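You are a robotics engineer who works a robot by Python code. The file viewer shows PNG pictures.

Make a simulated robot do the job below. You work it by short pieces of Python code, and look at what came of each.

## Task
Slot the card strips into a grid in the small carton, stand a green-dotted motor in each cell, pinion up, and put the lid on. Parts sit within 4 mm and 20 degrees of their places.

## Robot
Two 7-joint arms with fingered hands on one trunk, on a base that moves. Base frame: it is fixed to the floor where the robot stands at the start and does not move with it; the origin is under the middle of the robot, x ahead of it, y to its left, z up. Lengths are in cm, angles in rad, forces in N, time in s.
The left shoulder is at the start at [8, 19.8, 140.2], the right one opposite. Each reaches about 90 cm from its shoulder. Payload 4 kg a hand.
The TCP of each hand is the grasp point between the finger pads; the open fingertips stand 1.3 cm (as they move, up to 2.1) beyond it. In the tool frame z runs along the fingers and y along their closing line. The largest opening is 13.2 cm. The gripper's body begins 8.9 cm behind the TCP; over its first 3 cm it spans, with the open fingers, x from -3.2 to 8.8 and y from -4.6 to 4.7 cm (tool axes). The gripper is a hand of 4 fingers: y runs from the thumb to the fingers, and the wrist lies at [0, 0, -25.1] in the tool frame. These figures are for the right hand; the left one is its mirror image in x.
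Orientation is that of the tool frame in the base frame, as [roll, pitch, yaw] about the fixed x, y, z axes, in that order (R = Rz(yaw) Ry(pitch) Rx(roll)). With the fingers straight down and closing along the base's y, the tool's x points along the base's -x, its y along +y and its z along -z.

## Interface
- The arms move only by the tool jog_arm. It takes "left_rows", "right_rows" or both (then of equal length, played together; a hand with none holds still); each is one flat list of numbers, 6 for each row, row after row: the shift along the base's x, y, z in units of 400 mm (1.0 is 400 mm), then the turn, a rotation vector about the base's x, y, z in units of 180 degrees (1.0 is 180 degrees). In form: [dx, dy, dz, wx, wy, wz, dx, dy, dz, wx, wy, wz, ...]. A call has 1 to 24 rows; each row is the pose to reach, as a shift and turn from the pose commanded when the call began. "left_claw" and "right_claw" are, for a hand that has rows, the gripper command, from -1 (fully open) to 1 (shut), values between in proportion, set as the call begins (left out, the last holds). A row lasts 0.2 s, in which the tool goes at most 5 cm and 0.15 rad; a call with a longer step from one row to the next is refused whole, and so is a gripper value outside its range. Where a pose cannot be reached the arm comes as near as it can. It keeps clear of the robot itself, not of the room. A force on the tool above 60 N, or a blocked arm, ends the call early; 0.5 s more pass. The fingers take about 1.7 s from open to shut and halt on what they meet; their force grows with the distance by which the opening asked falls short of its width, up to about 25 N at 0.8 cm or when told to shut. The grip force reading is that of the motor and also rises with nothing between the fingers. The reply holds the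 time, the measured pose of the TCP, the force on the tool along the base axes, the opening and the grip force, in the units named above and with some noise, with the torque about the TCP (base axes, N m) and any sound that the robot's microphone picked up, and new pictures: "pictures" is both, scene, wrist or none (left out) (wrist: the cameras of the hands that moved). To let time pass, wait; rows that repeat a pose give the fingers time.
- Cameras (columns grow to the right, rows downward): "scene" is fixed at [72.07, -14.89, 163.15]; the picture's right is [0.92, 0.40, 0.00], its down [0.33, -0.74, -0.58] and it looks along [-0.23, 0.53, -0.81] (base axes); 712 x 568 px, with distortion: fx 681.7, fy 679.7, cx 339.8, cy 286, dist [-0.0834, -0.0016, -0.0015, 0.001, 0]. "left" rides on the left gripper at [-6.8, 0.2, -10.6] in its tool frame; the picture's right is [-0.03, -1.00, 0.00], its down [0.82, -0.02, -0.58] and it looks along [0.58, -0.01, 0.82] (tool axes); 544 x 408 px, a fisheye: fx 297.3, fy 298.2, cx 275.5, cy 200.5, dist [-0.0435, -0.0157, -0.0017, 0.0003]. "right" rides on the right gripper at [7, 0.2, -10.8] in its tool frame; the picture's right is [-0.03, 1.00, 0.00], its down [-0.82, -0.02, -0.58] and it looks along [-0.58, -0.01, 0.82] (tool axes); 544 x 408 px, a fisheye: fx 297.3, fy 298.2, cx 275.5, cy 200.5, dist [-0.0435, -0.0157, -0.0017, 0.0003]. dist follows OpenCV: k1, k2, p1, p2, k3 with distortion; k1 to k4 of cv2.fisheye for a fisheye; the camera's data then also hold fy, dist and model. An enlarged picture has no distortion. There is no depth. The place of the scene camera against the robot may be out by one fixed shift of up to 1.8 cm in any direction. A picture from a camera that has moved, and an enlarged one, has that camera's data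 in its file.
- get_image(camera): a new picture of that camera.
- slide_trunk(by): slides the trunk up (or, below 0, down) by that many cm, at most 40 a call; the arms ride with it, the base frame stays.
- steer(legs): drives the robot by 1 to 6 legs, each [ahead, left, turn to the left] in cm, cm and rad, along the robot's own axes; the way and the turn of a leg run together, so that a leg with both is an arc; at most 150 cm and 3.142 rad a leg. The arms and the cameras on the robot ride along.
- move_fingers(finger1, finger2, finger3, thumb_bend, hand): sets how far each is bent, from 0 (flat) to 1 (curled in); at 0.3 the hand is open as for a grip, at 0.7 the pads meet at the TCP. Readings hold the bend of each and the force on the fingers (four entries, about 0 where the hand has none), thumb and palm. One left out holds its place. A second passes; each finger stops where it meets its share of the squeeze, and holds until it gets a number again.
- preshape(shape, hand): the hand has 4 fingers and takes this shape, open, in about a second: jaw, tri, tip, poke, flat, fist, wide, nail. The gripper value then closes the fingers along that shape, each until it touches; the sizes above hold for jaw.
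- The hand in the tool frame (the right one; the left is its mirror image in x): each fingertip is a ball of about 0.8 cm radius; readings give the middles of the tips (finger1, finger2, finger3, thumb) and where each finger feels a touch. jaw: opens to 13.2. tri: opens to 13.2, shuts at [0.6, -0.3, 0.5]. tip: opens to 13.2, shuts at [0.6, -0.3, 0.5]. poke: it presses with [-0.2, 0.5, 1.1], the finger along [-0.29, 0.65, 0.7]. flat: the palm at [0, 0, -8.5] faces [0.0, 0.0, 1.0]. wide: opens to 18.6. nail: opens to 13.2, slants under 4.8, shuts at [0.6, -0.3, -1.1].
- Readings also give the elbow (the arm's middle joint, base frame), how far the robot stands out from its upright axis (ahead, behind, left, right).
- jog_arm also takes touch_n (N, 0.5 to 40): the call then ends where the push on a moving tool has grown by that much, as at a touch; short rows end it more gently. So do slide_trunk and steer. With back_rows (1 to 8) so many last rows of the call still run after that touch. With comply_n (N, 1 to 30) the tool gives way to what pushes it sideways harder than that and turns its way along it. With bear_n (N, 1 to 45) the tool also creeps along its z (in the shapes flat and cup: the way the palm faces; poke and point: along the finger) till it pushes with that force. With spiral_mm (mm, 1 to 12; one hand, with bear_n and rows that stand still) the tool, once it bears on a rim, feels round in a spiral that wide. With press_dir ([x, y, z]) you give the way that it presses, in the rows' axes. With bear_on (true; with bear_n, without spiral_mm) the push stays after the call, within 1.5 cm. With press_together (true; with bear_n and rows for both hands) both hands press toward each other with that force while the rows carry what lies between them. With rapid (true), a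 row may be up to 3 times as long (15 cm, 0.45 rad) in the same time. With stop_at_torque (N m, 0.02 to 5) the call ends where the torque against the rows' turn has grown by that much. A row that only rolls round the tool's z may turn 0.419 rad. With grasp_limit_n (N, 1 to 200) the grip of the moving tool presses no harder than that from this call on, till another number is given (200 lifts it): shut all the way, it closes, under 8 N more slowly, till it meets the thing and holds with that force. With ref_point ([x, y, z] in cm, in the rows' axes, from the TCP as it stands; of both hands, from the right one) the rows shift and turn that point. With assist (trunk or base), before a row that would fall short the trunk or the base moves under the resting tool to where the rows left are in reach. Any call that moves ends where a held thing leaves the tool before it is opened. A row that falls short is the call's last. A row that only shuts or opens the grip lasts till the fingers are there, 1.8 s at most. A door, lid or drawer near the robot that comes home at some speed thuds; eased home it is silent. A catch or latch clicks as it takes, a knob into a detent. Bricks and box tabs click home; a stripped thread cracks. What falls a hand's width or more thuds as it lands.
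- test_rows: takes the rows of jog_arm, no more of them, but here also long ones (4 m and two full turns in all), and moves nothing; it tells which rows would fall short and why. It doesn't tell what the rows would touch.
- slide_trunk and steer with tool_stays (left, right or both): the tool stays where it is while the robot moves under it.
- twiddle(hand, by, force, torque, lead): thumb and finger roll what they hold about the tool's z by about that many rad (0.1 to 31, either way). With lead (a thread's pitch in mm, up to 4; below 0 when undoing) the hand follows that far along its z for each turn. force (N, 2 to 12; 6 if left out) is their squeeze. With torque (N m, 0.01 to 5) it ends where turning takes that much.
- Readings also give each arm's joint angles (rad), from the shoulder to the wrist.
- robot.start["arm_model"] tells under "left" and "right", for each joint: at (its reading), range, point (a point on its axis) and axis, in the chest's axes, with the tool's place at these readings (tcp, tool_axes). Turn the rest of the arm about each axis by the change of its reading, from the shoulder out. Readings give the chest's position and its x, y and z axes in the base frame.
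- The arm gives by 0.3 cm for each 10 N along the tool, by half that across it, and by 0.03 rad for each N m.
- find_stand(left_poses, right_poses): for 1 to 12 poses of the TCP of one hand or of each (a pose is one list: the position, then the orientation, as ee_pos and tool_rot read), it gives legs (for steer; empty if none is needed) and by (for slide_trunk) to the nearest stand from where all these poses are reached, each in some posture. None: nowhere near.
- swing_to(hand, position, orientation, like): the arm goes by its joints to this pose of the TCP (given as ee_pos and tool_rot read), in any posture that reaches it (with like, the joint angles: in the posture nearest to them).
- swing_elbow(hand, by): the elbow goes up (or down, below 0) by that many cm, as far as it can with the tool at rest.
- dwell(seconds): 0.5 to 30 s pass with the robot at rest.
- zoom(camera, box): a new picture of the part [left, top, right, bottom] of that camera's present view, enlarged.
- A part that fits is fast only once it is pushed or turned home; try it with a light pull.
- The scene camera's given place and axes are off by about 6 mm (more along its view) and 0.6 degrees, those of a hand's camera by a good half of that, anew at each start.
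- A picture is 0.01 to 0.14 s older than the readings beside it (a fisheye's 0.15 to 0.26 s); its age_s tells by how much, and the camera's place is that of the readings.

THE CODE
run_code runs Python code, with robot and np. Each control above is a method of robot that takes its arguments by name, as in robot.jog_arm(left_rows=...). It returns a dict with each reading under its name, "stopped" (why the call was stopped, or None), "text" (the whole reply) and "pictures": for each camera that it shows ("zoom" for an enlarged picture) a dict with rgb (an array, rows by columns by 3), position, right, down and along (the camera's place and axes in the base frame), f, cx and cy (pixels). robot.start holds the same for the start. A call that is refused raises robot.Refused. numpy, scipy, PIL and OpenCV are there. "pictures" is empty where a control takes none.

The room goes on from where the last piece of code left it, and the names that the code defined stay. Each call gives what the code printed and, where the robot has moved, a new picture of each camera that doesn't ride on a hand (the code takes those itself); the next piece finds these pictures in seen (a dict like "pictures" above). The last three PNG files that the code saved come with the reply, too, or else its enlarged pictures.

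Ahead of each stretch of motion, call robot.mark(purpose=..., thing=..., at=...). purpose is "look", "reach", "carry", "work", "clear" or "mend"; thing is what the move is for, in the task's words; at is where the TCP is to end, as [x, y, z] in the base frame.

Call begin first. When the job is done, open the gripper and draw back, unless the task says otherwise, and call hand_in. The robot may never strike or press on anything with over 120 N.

Request:
begin()

```text
The code runs in /workdir/runs/start0.
clock: 0.0
left_ee_pos: [17.25, 47.34, 103.05]
left_tool_rot: [-3.14, -0.003, 3.141]
left_force: [1.0, 0.3, -0.1]
left_ft_torque: [0.0, 0.04, 0.0]
left_grip_width: 13.16
left_gripper_force: 0.1
left_shape: jaw
left_bend: [0.3, 0.3, 0.3, 0.3]
left_finger forces: [0.1, 0.0, 0.0, 0.1, 0.0, 0.0]
left_fingertips: [[-1.76, 7.44, 0.41], [1.85, 7.43, 0.51], [1.85, -7.41, 0.43], [-1.76, -7.44, 0.47]]
left_joint angles: [1.25, -0.824, 1.449, 1.433, 1.861, 2.847, 2.18]
left_elbow: [8.19, 19.83, 117.39]
right_ee_pos: [38.11, 6.78, 100.45]
right_tool_rot: [-3.141, -0.003, 3.141]
right_force: [0.4, 0.6, 0.3]
right_ft_torque: [0.01, 0.01, -0.02]
right_grip_width: 13.2
right_gripper_force: 0.0
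right_shape: jaw
right_bend: [0.3, 0.3, 0.3, 0.3]
right_finger forces: [0.0, 0.0, 0.0, 0.0, 0.0, 0.0]
right_fingertips: [[1.75, 7.38, 0.45], [-1.81, 7.37, 0.49], [-1.84, -7.33, 0.48], [1.82, -7.38, 0.49]]
right_joint angles: [-0.721, -0.18, 0.976, 1.265, 1.847, 2.861, 0.997]
right_elbow: [16.48, -12.24, 114.34]
trunk travel left (down, up): [-81.1, 2.9]
robot x, y, heading: [0.31, 0.27, -0.001]
stands out: [44.2, 27.5, 55.8, 30.0]
chest position: [0.16, 0.26, 140.1]
chest axes: [[1.0, 0.0, -0.001], [0.0, 1.0, -0.001], [0.001, 0.001, 1.0]]
at 0 s; pictures: scene
```

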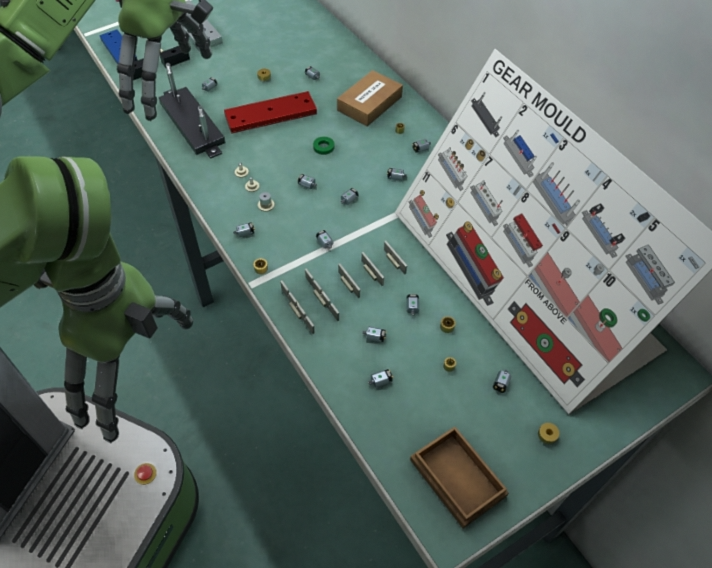

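```python
from PIL import Image
import numpy as np
print(robot.start.keys())
print(robot.start['text'] if 'text' in robot.start else '')
print(robot.start['arm_model'])
def save(p,name,scale=1):
    im=Image.fromarray(p['rgb'])
    if scale!=1: im=im.resize((int(im.width*scale),int(im.height*scale)),Image.LANCZOS)
    im.save(name)
z1=robot.zoom(camera='scene',box=[260,220,440,360]);print({k:v for k,v in z1['pictures']['zoom'].items() if k!='rgb'}, z1['pictures']['zoom']['rgb'].shape)
save(z1['pictures']['zoom'],'z1.png')
z2=robot.zoom(camera='scene',box=[390,410,540,540]);save(z2['pictures']['zoom'],'z2.png')
z3=robot.zoom(camera='scene',box=[200,50,450,270]);save(z3['pictures']['zoom'],'z3.png')
```

```text
dict_keys(['stopped', 'text', 'clock', 'left_ee_pos', 'left_tool_rot', 'left_force', 'left_ft_torque', 'left_grip_width', 'left_gripper_force', 'left_shape', 'left_bend', 'left_finger forces', 'left_fingertips', 'left_joint angles', 'left_elbow', 'right_ee_pos', 'right_tool_rot', 'right_force', 'right_ft_torque', 'right_grip_width', 'right_gripper_force', 'right_shape', 'right_bend', 'right_finger forces', 'right_fingertips', 'right_joint angles', 'right_elbow', 'trunk travel left (down, up)', 'robot x, y, heading', 'stands out', 'chest position', 'chest axes', 'pictures', 'arm_model'])
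clock: 0.0
left_ee_pos: [17.25, 47.34, 103.05]
left_tool_rot: [-3.14, -0.003, 3.141]
left_force: [1.0, 0.3, -0.1]
left_ft_torque: [0.0, 0.04, 0.0]
left_grip_width: 13.16
left_gripper_force: 0.1
left_shape: jaw
left_bend: [0.3, 0.3, 0.3, 0.3]
left_finger forces: [0.1, 0.0, 0.0, 0.1, 0.0, 0.0]
left_fingertips: [[-1.76, 7.44, 0.41], [1.85, 7.43, 0.51], [1.85, -7.41, 0.43], [-1.76, -7.44, 0.47]]
left_joint angles: [1.25, -0.824, 1.449, 1.433, 1.861, 2.847, 2.18]
left_elbow: [8.19, 19.83, 117.39]
right_ee_pos: [38.11, 6.78, 100.45]
right_tool_rot: [-3.141, -0.003, 3.141]
right_force: [0.4, 0.6, 0.3]
right_ft_torque: [0.01, 0.01, -0.02]
right_grip_width: 13.2
right_gripper_force: 0.0
right_shape: jaw
right_bend: [0.3, 0.3, 0.3, 0.3]
right_finger forces: [0.0, 0.0, 0.0, 0.0, 0.0, 0.0]
right_fingertips: [[1.75, 7.38, 0.45], [-1.81, 7.37, 0.49], [-1.84, -7.33, 0.48], [1.82, -7.38, 0.49]]
right_joint angles: [-0.721, -0.18, 0.976, 1.265, 1.847, 2.861, 0.997]
right_elbow: [16.48, -12.24, 114.34]
trunk travel left (down, up): [-81.1, 2.9]
robot x, y, heading: [0.31, 0.27, -0.001]
stands out: [44.2, 27.5, 55.8, 30.0]
chest position: [0.16, 0.26, 140.1]
chest axes: [[1.0, 0.0, -0.001], [0.0, 1.0, -0.001], [0.001, 0.001, 1.0]]
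{'left': {'at': [1.25, -0.82414, 1.44862, 1.43257, 1.85982, 2.84628, 2.18079], 'range': [[-1.8675, 1.8675], [-1.15192, 2.16421], [-0.45379, 1.65806], [0.03491, 2.56563], [-2.86234, 2.86234], [-2.86234, 2.86234], [-3.00197, 3.00197]], 'point': [[7.85, 19.6, 10.05], [7.86, 19.61, 0.04], [3.99, 7.92, -11.38], [8.02, 20.02, -22.88], [11.27, 29.81, -21.49], [17.04, 47.21, -11.77], [17.05, 47.22, -18.77]], 'axis': [[-0.001, -0.001, 1.0], [0.949, -0.3153, 0.0006], [0.949, -0.3153, 0.0006], [0.949, -0.3153, 0.0006], [-0.2783, -0.8385, -0.4684], [-0.4965, -0.7104, 0.4989], [-0.001, -0.0011, 1.0]], 'slides': [False, False, False, False, False, False, False], 'tcp': [17.07, 47.24, -36.91], 'tool_axes': [[-1.0, -0.0001, -0.001], [-0.0001, 1.0, 0.0011], [0.001, 0.0011, -1.0]]}, 'right': {'at': [-0.7203, -0.17925, 0.97494, 1.26449, 1.84691, 2.86007, 0.99641], 'range': [[-1.8675, 1.8675], [-1.15192, 2.16421], [-0.45379, 1.65806], [0.03491, 2.56563], [-2.86234, 2.86234], [-2.86234, 2.86234], [-3.00197, 3.00197]], 'point': [[7.85, -19.91, 10.01], [7.86, -19.9, 0.0], [5.63, -21.86, -16.53], [16.55, -12.27, -25.69], [24.3, -5.47, -24.26], [38.05, 6.6, -14.48], [38.06, 6.6, -21.48]], 'axis': [[0.001, 0.001, -1.0], [0.6596, -0.7516, -0.0001], [0.6596, -0.7516, -0.0001], [0.6596, -0.7516, -0.0001], [0.6629, 0.5817, 0.4714], [0.471, 0.7275, -0.499], [0.001, 0.001, -1.0]], 'slides': [False, False, False, False, False, False, False], 'tcp': [38.08, 6.62, -39.62], 'tool_axes': [[-1.0, -0.0001, -0.001], [-0.0001, 1.0, 0.001], [0.001, 0.001, -1.0]]}}
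{'position': array([ 72.07, -14.89, 163.15]), 'right': array([0.9153, 0.4027, 0.    ]), 'down': array([ 0.3271, -0.7434, -0.5834]), 'along': array([-0.235 ,  0.534 , -0.8122]), 'f': 2689.2, 'cx': 315.6, 'cy': 269.2, 'age_s': 0.118} (571, 712, 3)
at 0 s; pictures: z1.png, z2.png, z3.png
```

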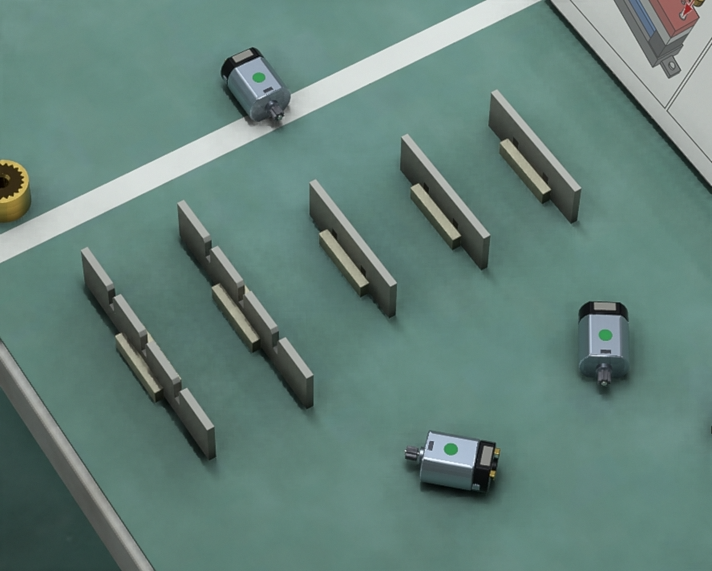

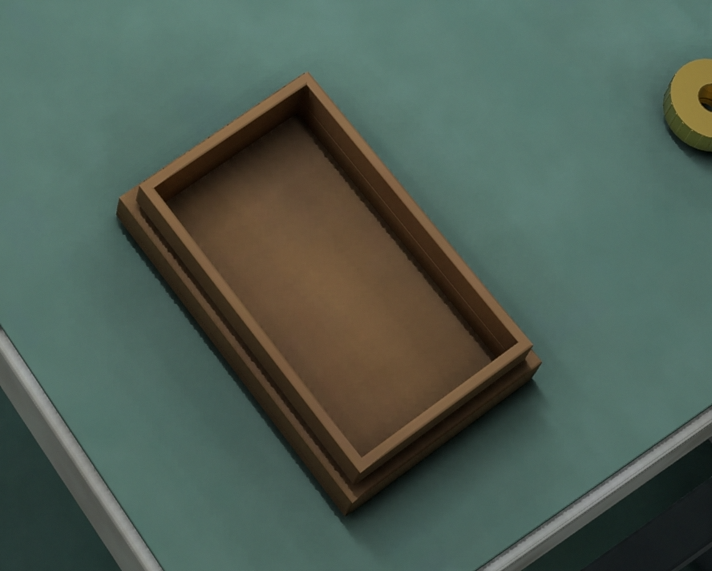

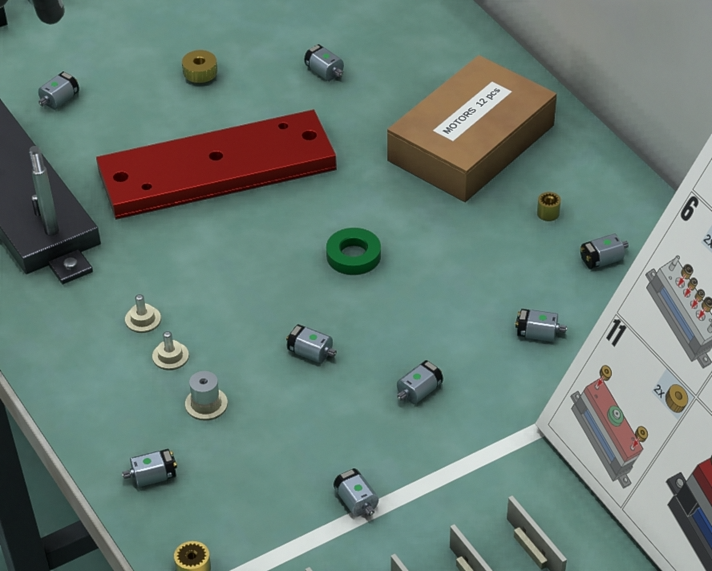

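```python
import cv2
mp=[(209,84),(312,73),(421,146),(397,174),(307,182),(350,197),(244,230),(324,239),(412,305),(374,335),(381,379),(502,381)]
MZ=[]
tiles=[]
for (u,v) in mp:
    z=robot.zoom(camera='scene',box=[u-22,v-22,u+22,v+22])['pictures']['zoom']
    MZ.append(z)
    tiles.append(np.array(Image.fromarray(z['rgb']).resize((350,350),Image.LANCZOS)))
print(MZ[0]['rgb'].shape,MZ[0]['f'])
Image.fromarray(np.vstack([np.hstack(tiles[i*4:i*4+4]) for i in range(3)])).save('m.png')
z=robot.zoom(camera='scene',box=[60,0,260,160])['pictures']['zoom'];save(z,'z1.png')
save(robot.start['pictures']['scene'],'s.png',2)
```

```text
(571, 712, 3) 8521.4
at 0 s; pictures: m.png, z1.png, s.png
```

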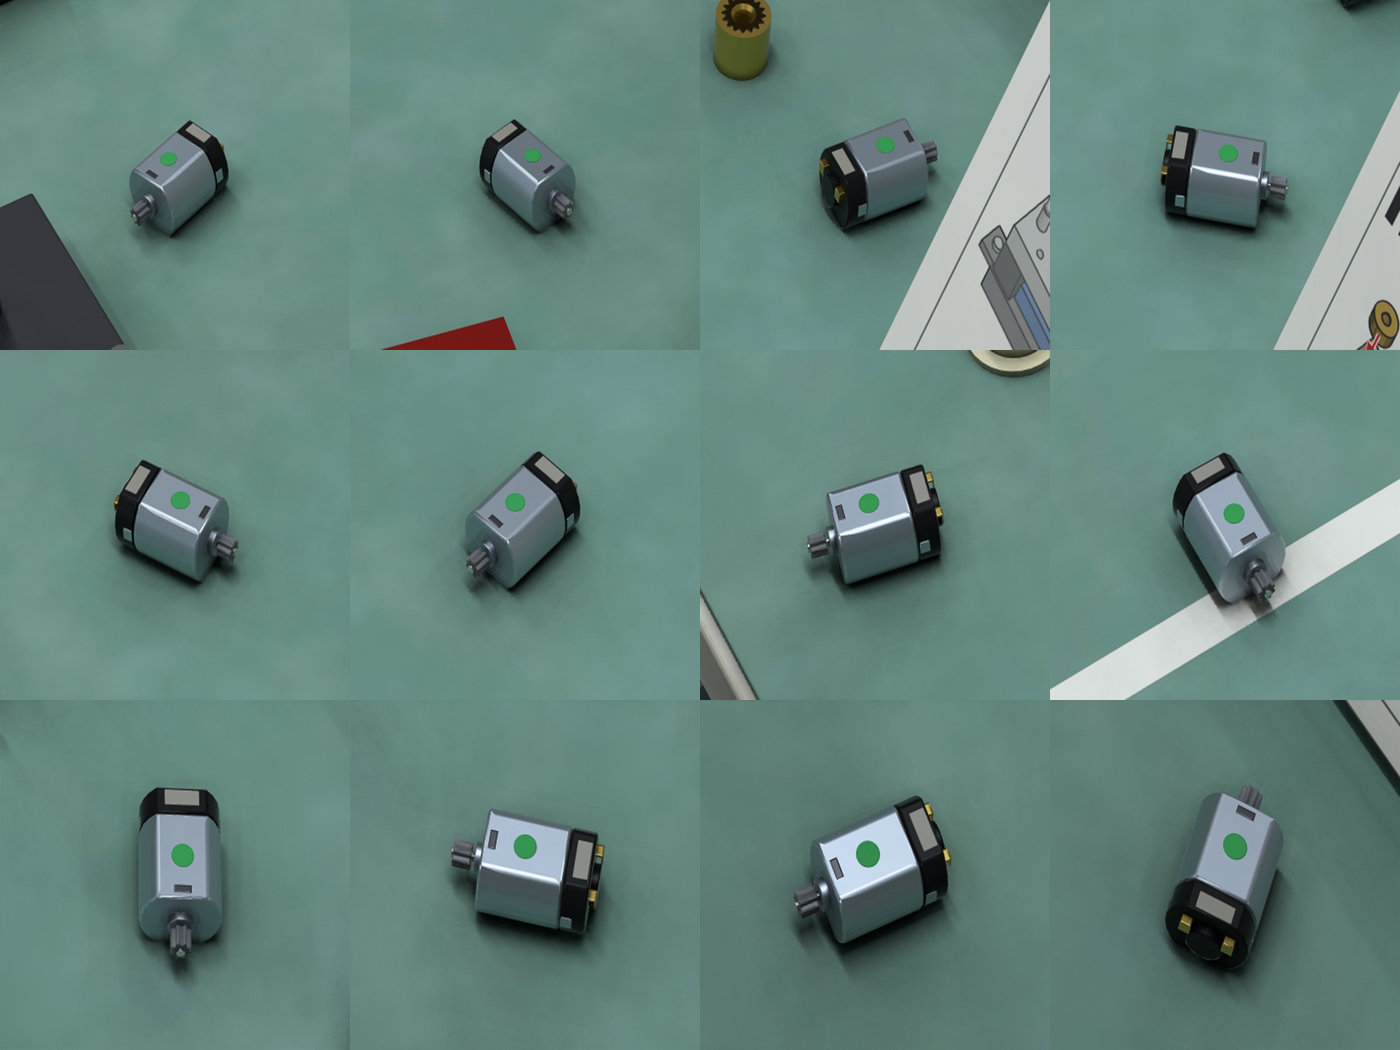

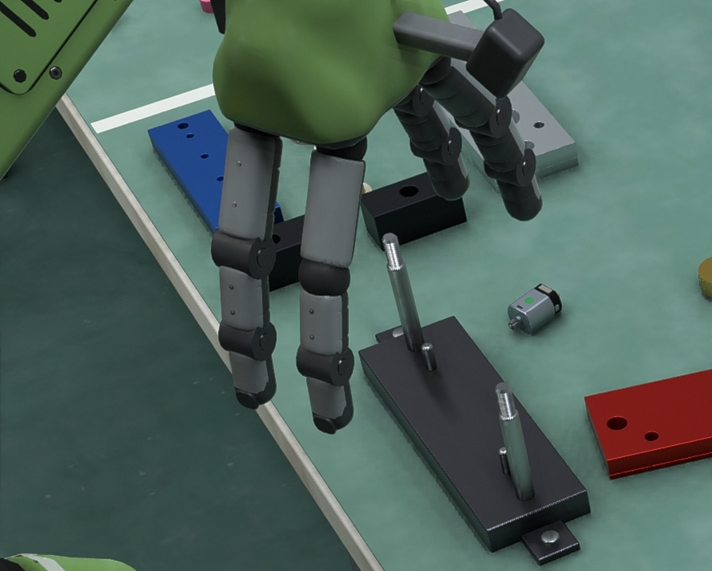

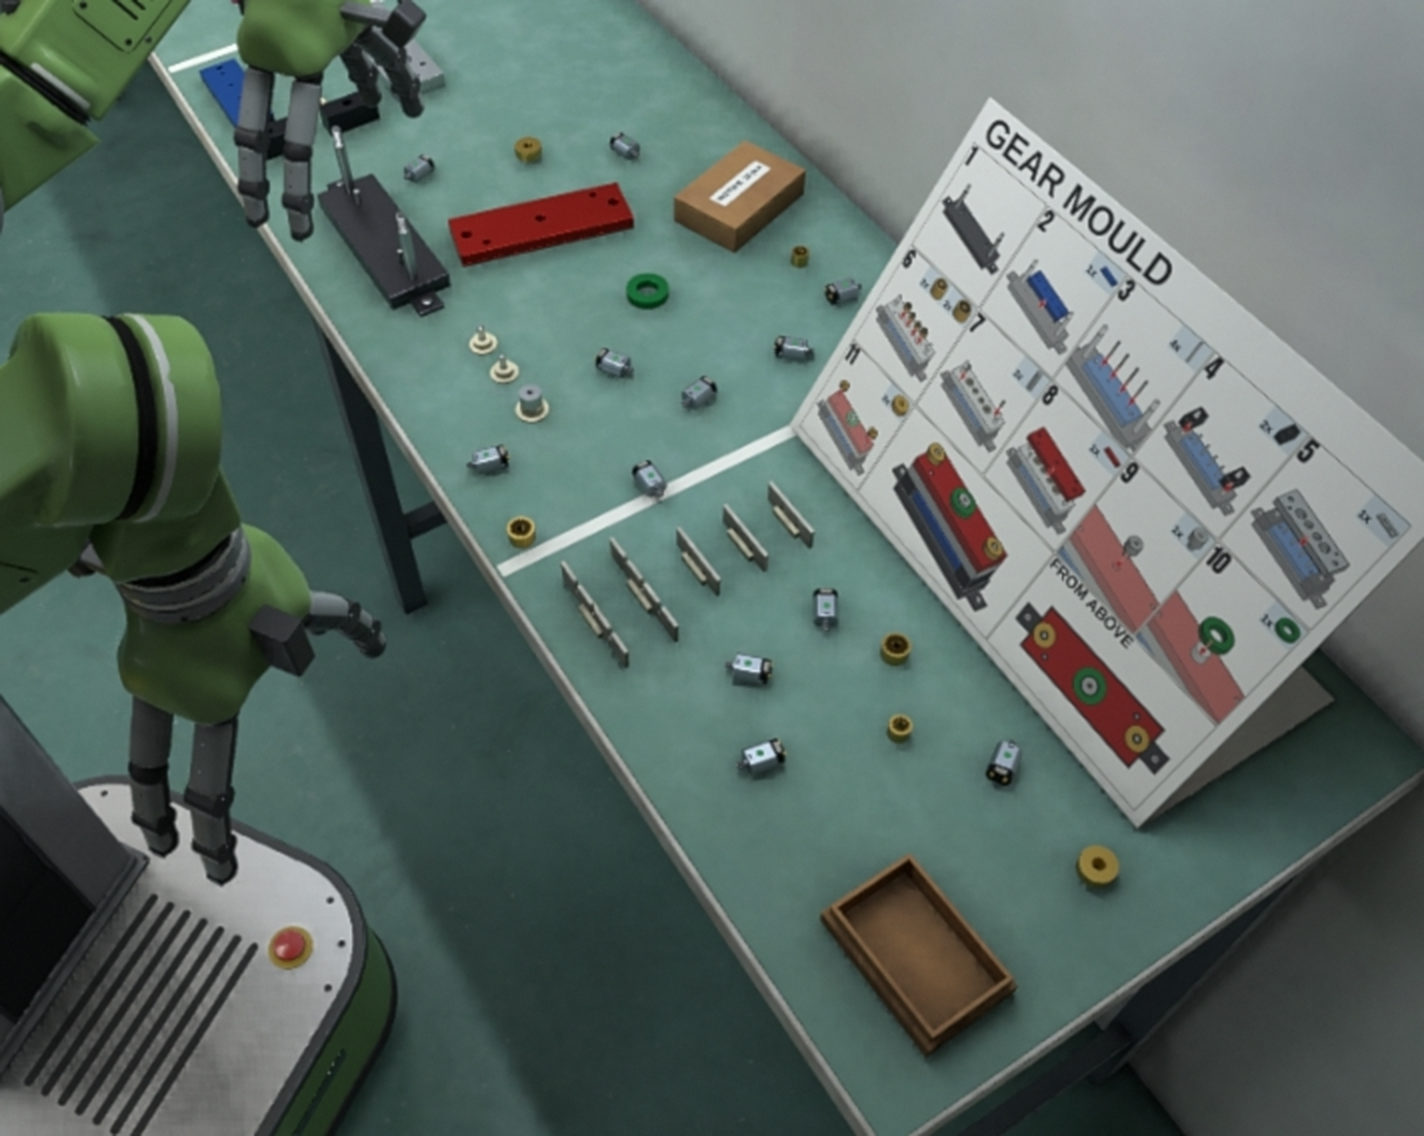

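```python
L0=robot.get_image(camera='left')['pictures']['left'];R0=robot.get_image(camera='right')['pictures']['right']
S0=robot.start['pictures']['scene']
for p in (L0,R0,S0): print({k:v for k,v in p.items() if k!='rgb'})
save(L0,'l.png',2);save(R0,'r.png',2)
```

```text
{'position': array([ 24.  ,  47.51, 113.62]), 'right': array([ 2.540e-02, -9.997e-01, -5.000e-04]), 'down': array([-0.8143, -0.0211,  0.58  ]), 'along': array([-0.5799, -0.0143, -0.8146]), 'f': 297.3, 'cx': 275.5, 'cy': 200.5, 'fy': 298.2, 'dist': array([-0.0435, -0.0157, -0.0017,  0.0003]), 'model': 'fisheye', 'age_s': 0.163}
{'position': array([ 31.26,   6.98, 111.22]), 'right': array([ 2.490e-02,  9.997e-01, -4.000e-04]), 'down': array([ 0.8161, -0.02  ,  0.5775]), 'along': array([ 0.5774, -0.0147, -0.8164]), 'f': 297.3, 'cx': 275.5, 'cy': 200.5, 'fy': 298.2, 'dist': array([-0.0435, -0.0157, -0.0017,  0.0003]), 'model': 'fisheye', 'age_s': 0.208}
{'position': array([ 72.07, -14.89, 163.15]), 'right': array([0.9153, 0.4027, 0.    ]), 'down': array([ 0.3271, -0.7434, -0.5834]), 'along': array([-0.235 ,  0.534 , -0.8122]), 'f': 681.7, 'cx': 339.8, 'cy': 286.0, 'fy': 679.7, 'dist': array([-0.0834, -0.0016, -0.0015,  0.001 ,  0.    ]), 'model': 'radial', 'age_s': 0.118}
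at 0 s; pictures: l.png, r.png
```

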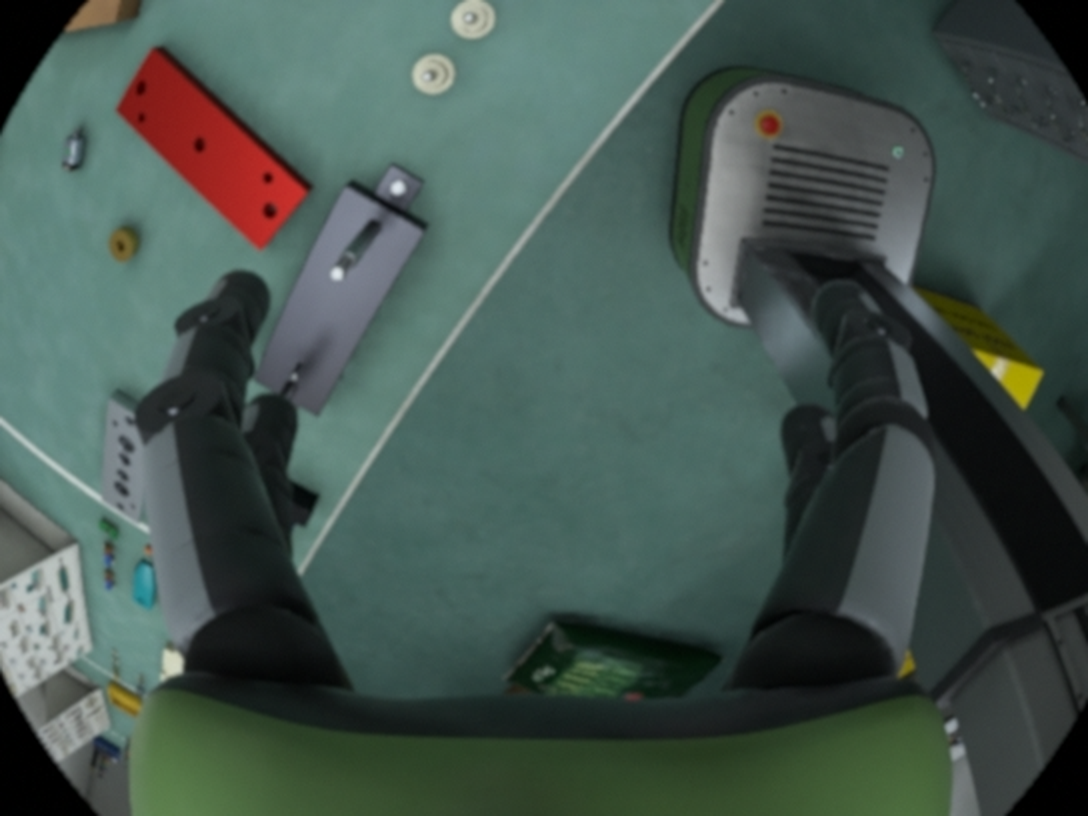

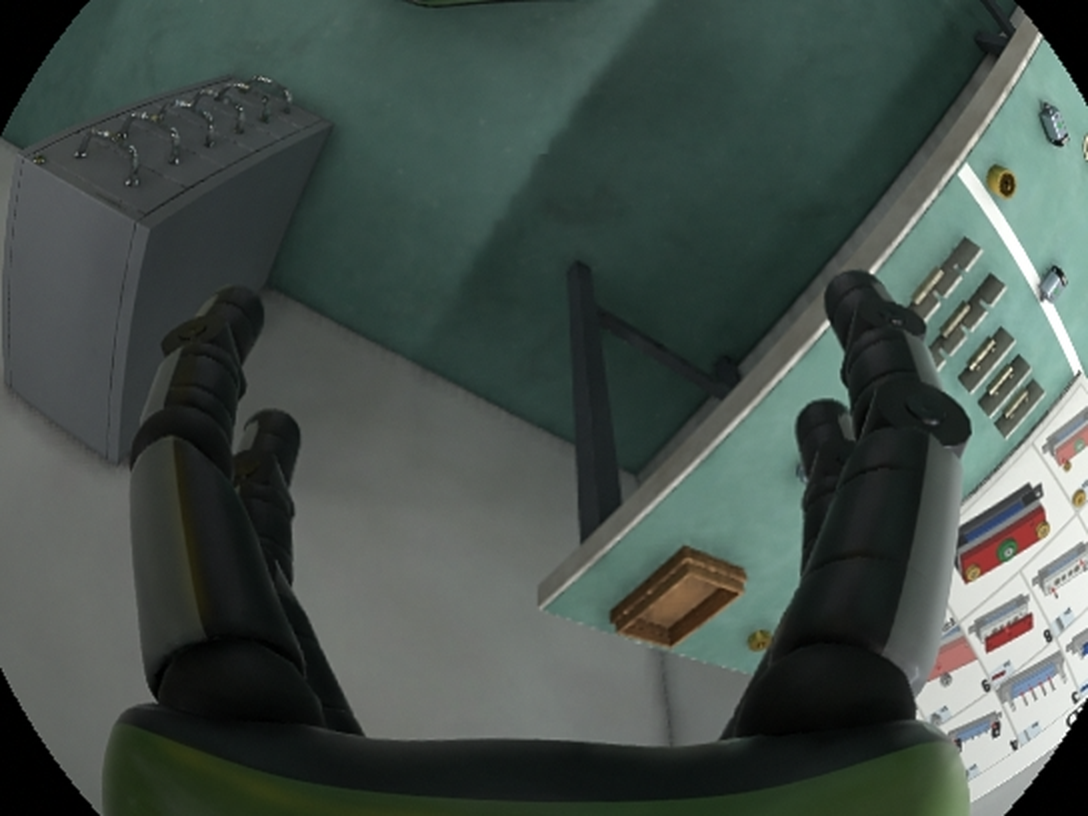

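```python
from scipy.spatial.transform import Rotation as Rot
from scipy.optimize import least_squares
np.set_printoptions(precision=3,suppress=True,linewidth=160)
def Kmat(p): return np.array([[p['f'],0,p['cx']],[0,p.get('fy',p['f']),p['cy']],[0,0,1.]])
def Rc(p):
    M=np.array([p['right'],p['down'],p['along']],float).T
    U,_,Vt=np.linalg.svd(M);return U@Vt
def ray(p,u,v):
    K=Kmat(p);pt=np.array([[[u,v]]],float)
    m=p.get('model')
    if m=='fisheye': x=cv2.fisheye.undistortPoints(pt,K,np.array(p['dist'],float))[0,0]
    elif m=='radial': x=cv2.undistortPoints(pt,K,np.array(p['dist'],float))[0,0]
    else: x=np.array([(u-K[0,2])/K[0,0],(v-K[1,2])/K[1,1]])
    d=Rc(p)@np.array([x[0],x[1],1.]);return np.array(p['position'],float),d/np.linalg.norm(d)
def proj(p,P):
    P=np.atleast_2d(np.array(P,float));Q=(P-p['position'])@Rc(p);K=Kmat(p);m=p.get('model')
    if m=='fisheye':
        r=np.hypot(Q[:,0],Q[:,1]);th=np.arctan2(r,Q[:,2]);k=p['dist']
        td=th*(1+k[0]*th**2+k[1]*th**4+k[2]*th**6+k[3]*th**8)
        x=Q[:,:2]/np.maximum(r,1e-9)[:,None]*td[:,None]
        return x*[K[0,0],K[1,1]]+K[:2,2]
    if m=='radial': return cv2.projectPoints(Q,np.zeros(3),np.zeros(3),K,np.array(p['dist'],float))[0][:,0]
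    return Q[:,:2]/Q[:,2:]*[K[0,0],K[1,1]]+K[:2,2]
def onz(p,u,v,z):
    o,d=ray(p,u,v);return o+d*(z-o[2])/d[2]
def tri(obs):
    A=np.zeros((3,3));b=np.zeros(3);rs=[ray(*o) for o in obs]
    for o,d in rs:
        M=np.eye(3)-np.outer(d,d);A+=M;b+=M@o
    P=np.linalg.solve(A,b)
    return P,[float(np.linalg.norm(np.cross(P-o,d))) for o,d in rs]
def zoomat(cam,u,v,h):
    return robot.zoom(camera=cam,box=[u-h,v-h*0.75,u+h,v+h*0.75])['pictures']['zoom']
print(tri([(S0,260.5,263),(R0,502.5,90.5)]))
print(tri([(S0,250,286),(R0,481,84)]))
print(tri([(S0,269.8,109),(L0,99.5,72.5)]))
print(tri([(S0,263.8,73),(L0,60,122.5)]))
print(tri([(S0,212.5,151),(L0,199,94)]))
print(tri([(S0,549,432),(R0,380,320)]))
print(tri([(S0,324.5,237.5),(R0,527.5,142)]))
ZR1=robot.zoom(camera='right',box=[440,100,540,225])['pictures']['zoom'];save(ZR1,'z1.png',1.5)
ZR2=robot.zoom(camera='right',box=[290,260,390,335])['pictures']['zoom'];save(ZR2,'z2.png',1.5)
print(ZR1['rgb'].shape,{k:v for k,v in ZR1.items() if k!='rgb'})
```

```text
(array([35.684, 37.879, 80.479]), [0.6188629567298924, 0.6188629567298995])
(array([35.806, 33.946, 79.674]), [0.5306874741835381, 0.5306874741835458])
(array([19.983, 70.152, 80.756]), [0.6941206595656728, 0.6941206595656826])
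(array([13.456, 80.267, 79.768]), [0.678121585458586, 0.678121585458571])
(array([15.962, 56.296, 81.218]), [0.5500526841737804, 0.5500526841737743])
(array([82.53 , 27.529, 81.66 ]), [0.6436376748981981, 0.6436376748982107])
(array([42.582, 46.367, 80.798]), [0.46773967519044557, 0.4677396751904478])
(544, 544, 3) {'position': array([ 31.26,   6.98, 111.22]), 'right': array([ 0.025,  1.   , -0.   ]), 'down': array([ 0.816, -0.02 ,  0.578]), 'along': array([ 0.577, -0.015, -0.816]), 'f': 621.4, 'cx': -392.8, 'cy': 409.8, 'age_s': 0.208}
at 0 s; pictures: z1.png, z2.png
```

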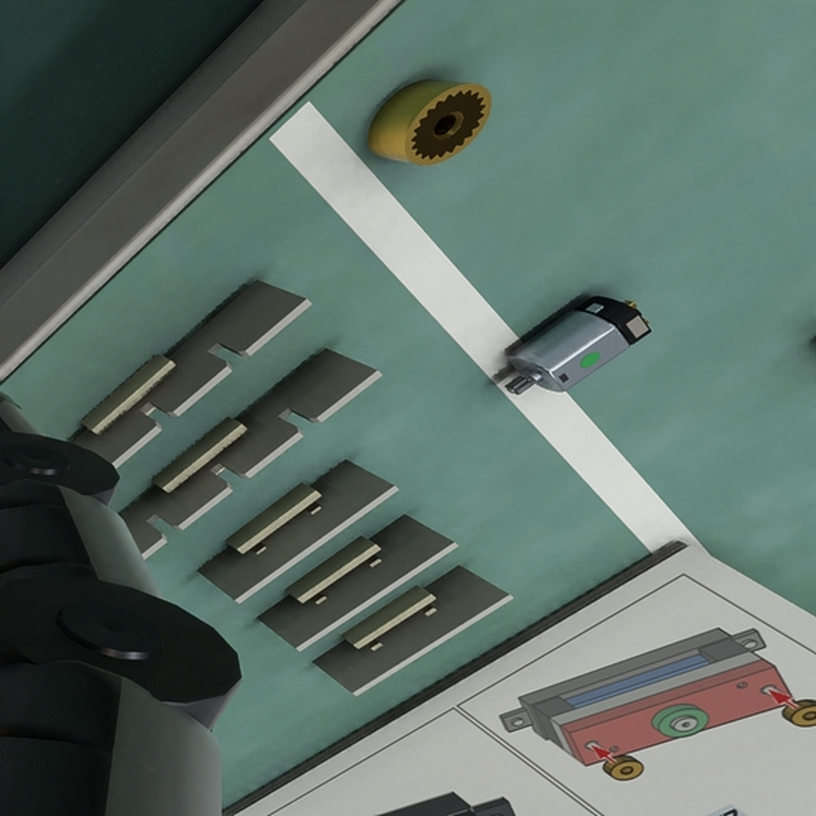

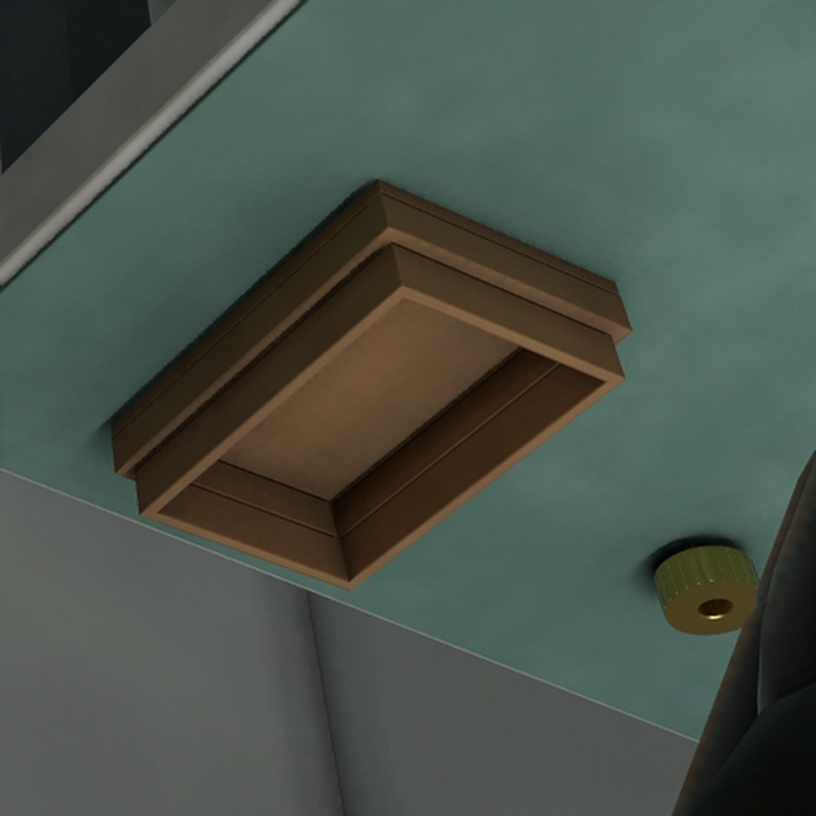

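```python
def grid(p,name,scale=2,step=50,pts=None,lines=None,crop=None):
    im=p['rgb']
    x0,y0=0,0
    if crop is not None:
        x0,y0,x1,y1=crop;im=im[y0:y1,x0:x1]
    im=cv2.resize(im,None,fx=scale,fy=scale,interpolation=cv2.INTER_CUBIC).copy()
    f=lambda u,v:(int(round(((u-x0+0.5)*scale-0.5)*16)),int(round(((v-y0+0.5)*scale-0.5)*16)))
    if lines is not None:
        for a,b in lines:
            q=proj(p,[a,b]);cv2.line(im,f(*q[0]),f(*q[1]),(255,0,0),1,cv2.LINE_AA,4)
    if pts is not None:
        for q in proj(p,pts): cv2.circle(im,f(*q),40,(255,255,0),1,cv2.LINE_AA,4)
    Image.fromarray(im).save(name)
ZS1=robot.zoom(camera='scene',box=[270,230,420,345])['pictures']['zoom'];grid(ZS1,'z1.png')
ZS2=robot.zoom(camera='scene',box=[400,420,520,530])['pictures']['zoom'];grid(ZS2,'z2.png')
ZS3=robot.zoom(camera='scene',box=[325,60,415,132])['pictures']['zoom'];grid(ZS3,'z3.png')
```

```text
at 0 s; pictures: z1.png, z2.png, z3.png
```

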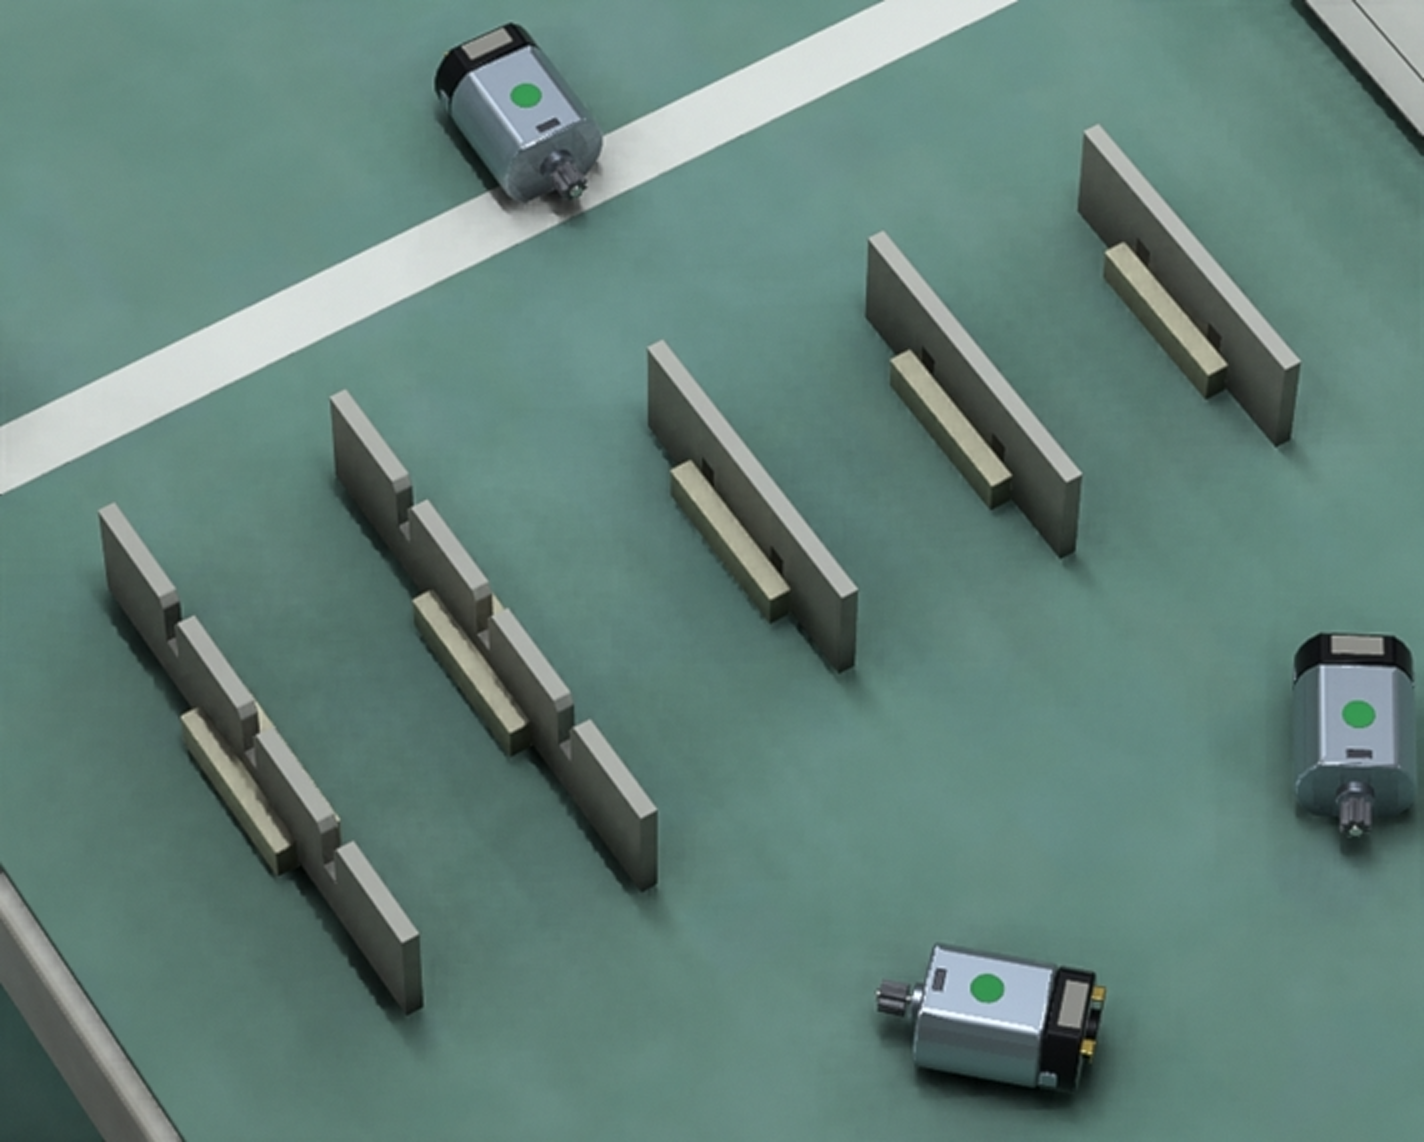

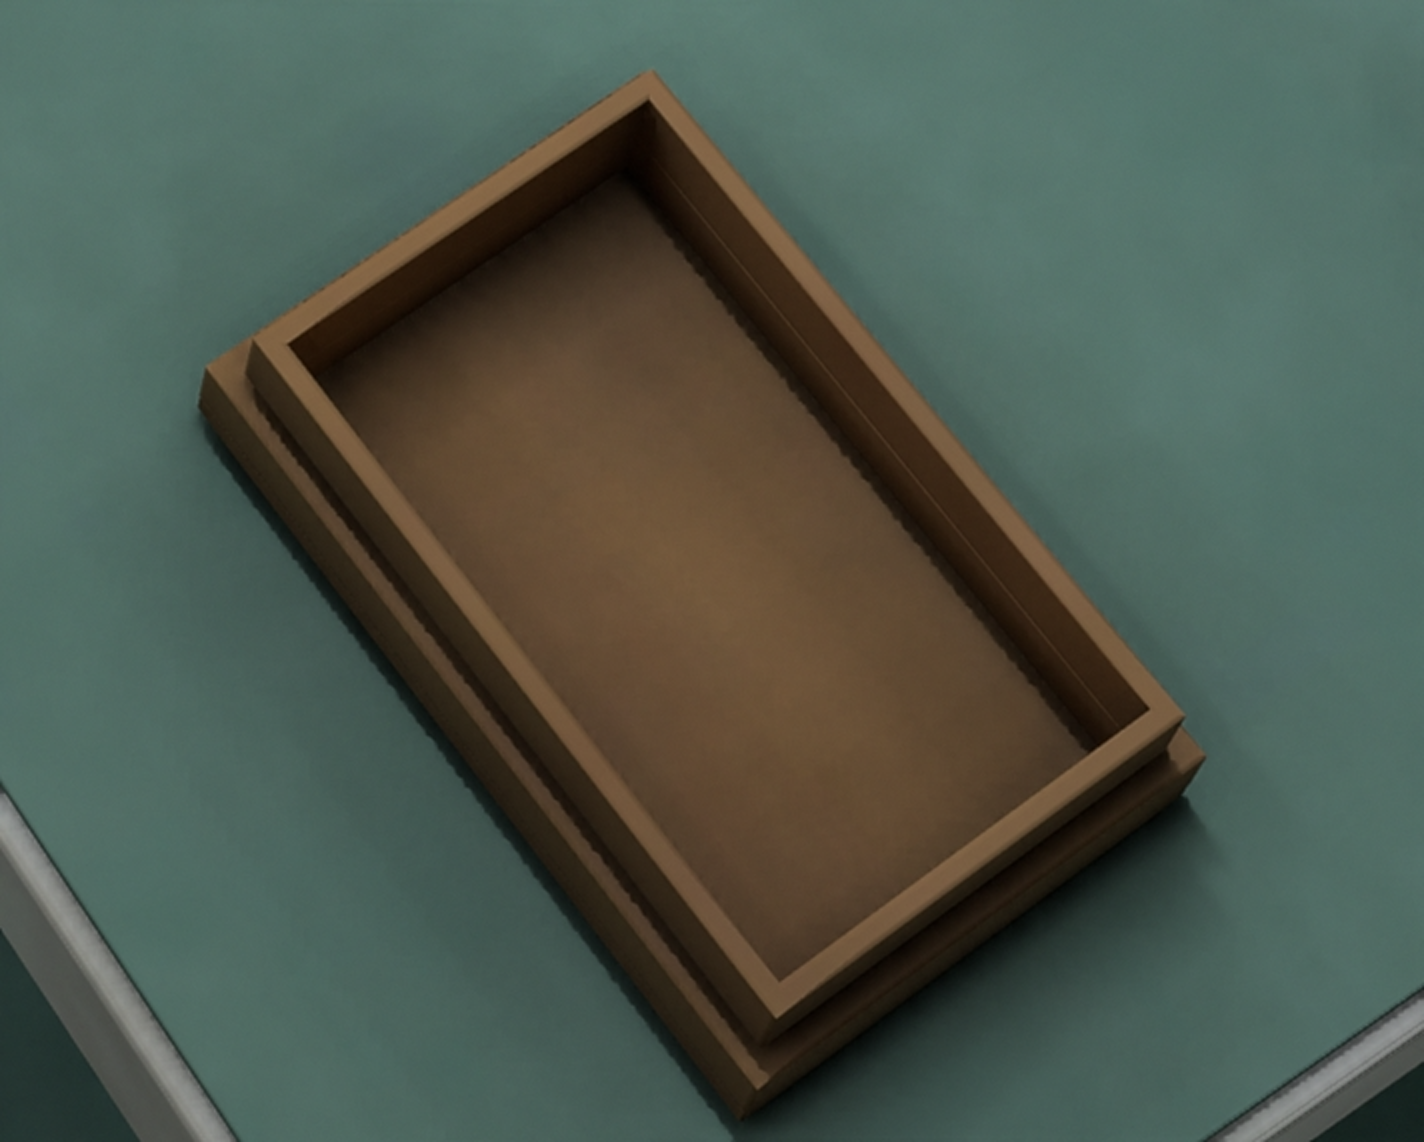

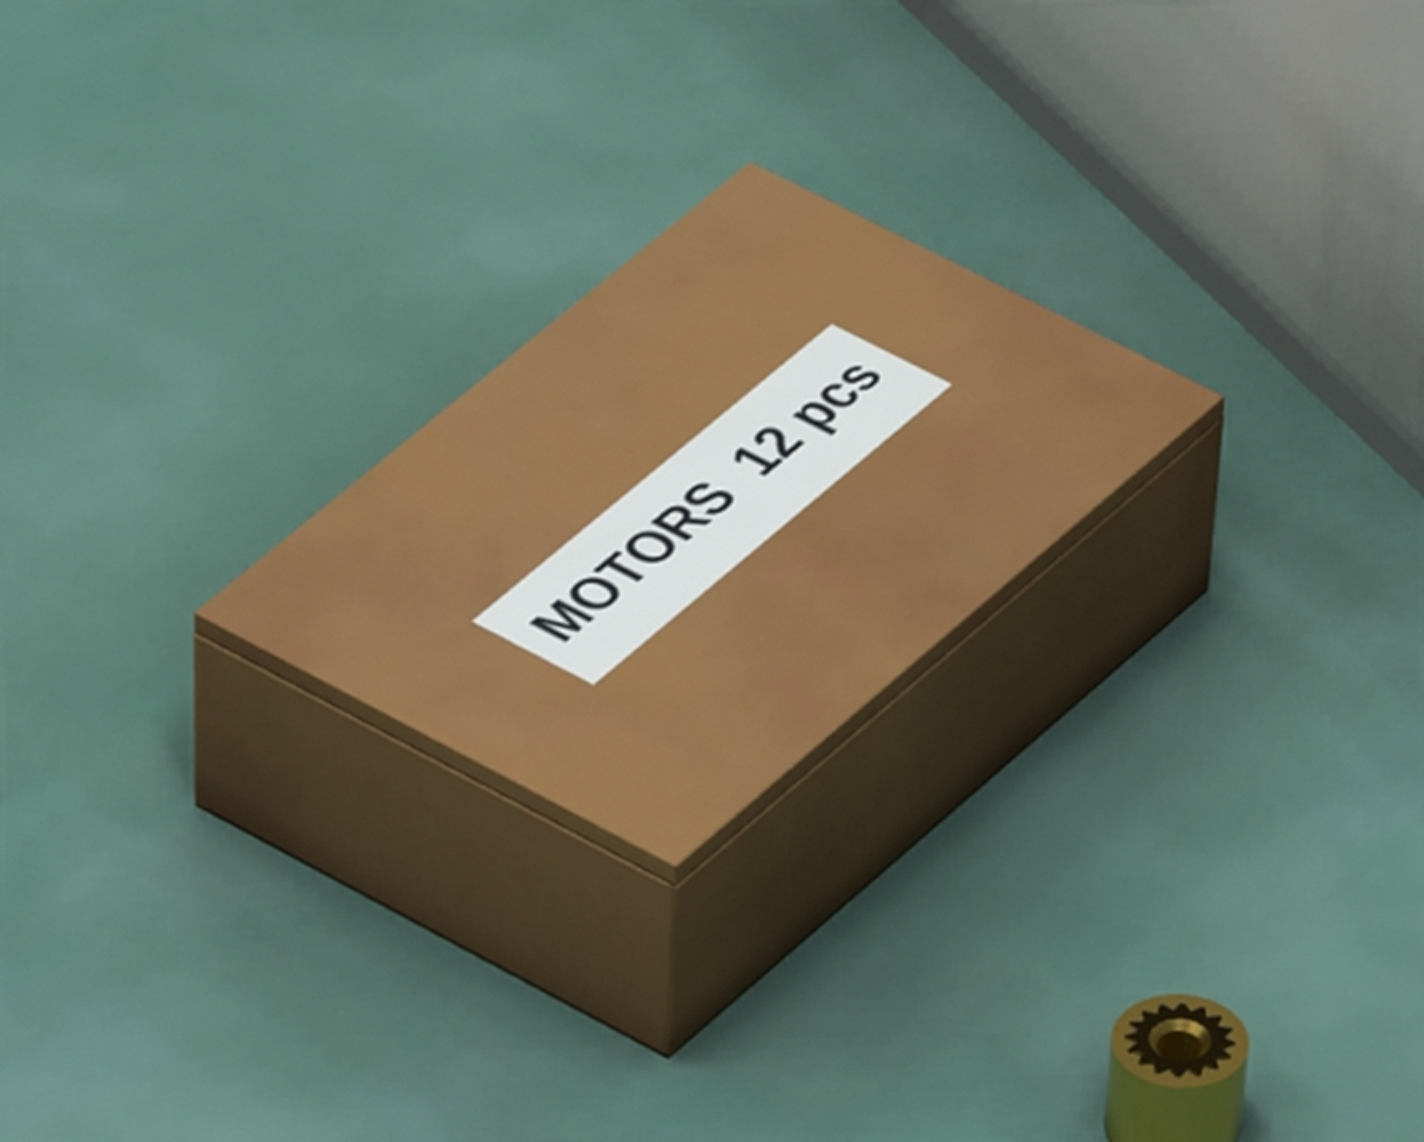

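```python
ZL1=robot.zoom(camera='left',box=[45,10,235,150])['pictures']['zoom'];grid(ZL1,'z1.png',2.5)
ZS4=robot.zoom(camera='scene',box=[150,55,330,200])['pictures']['zoom'];grid(ZS4,'z2.png')
```

```text
at 0 s; pictures: z1.png, z2.png
```

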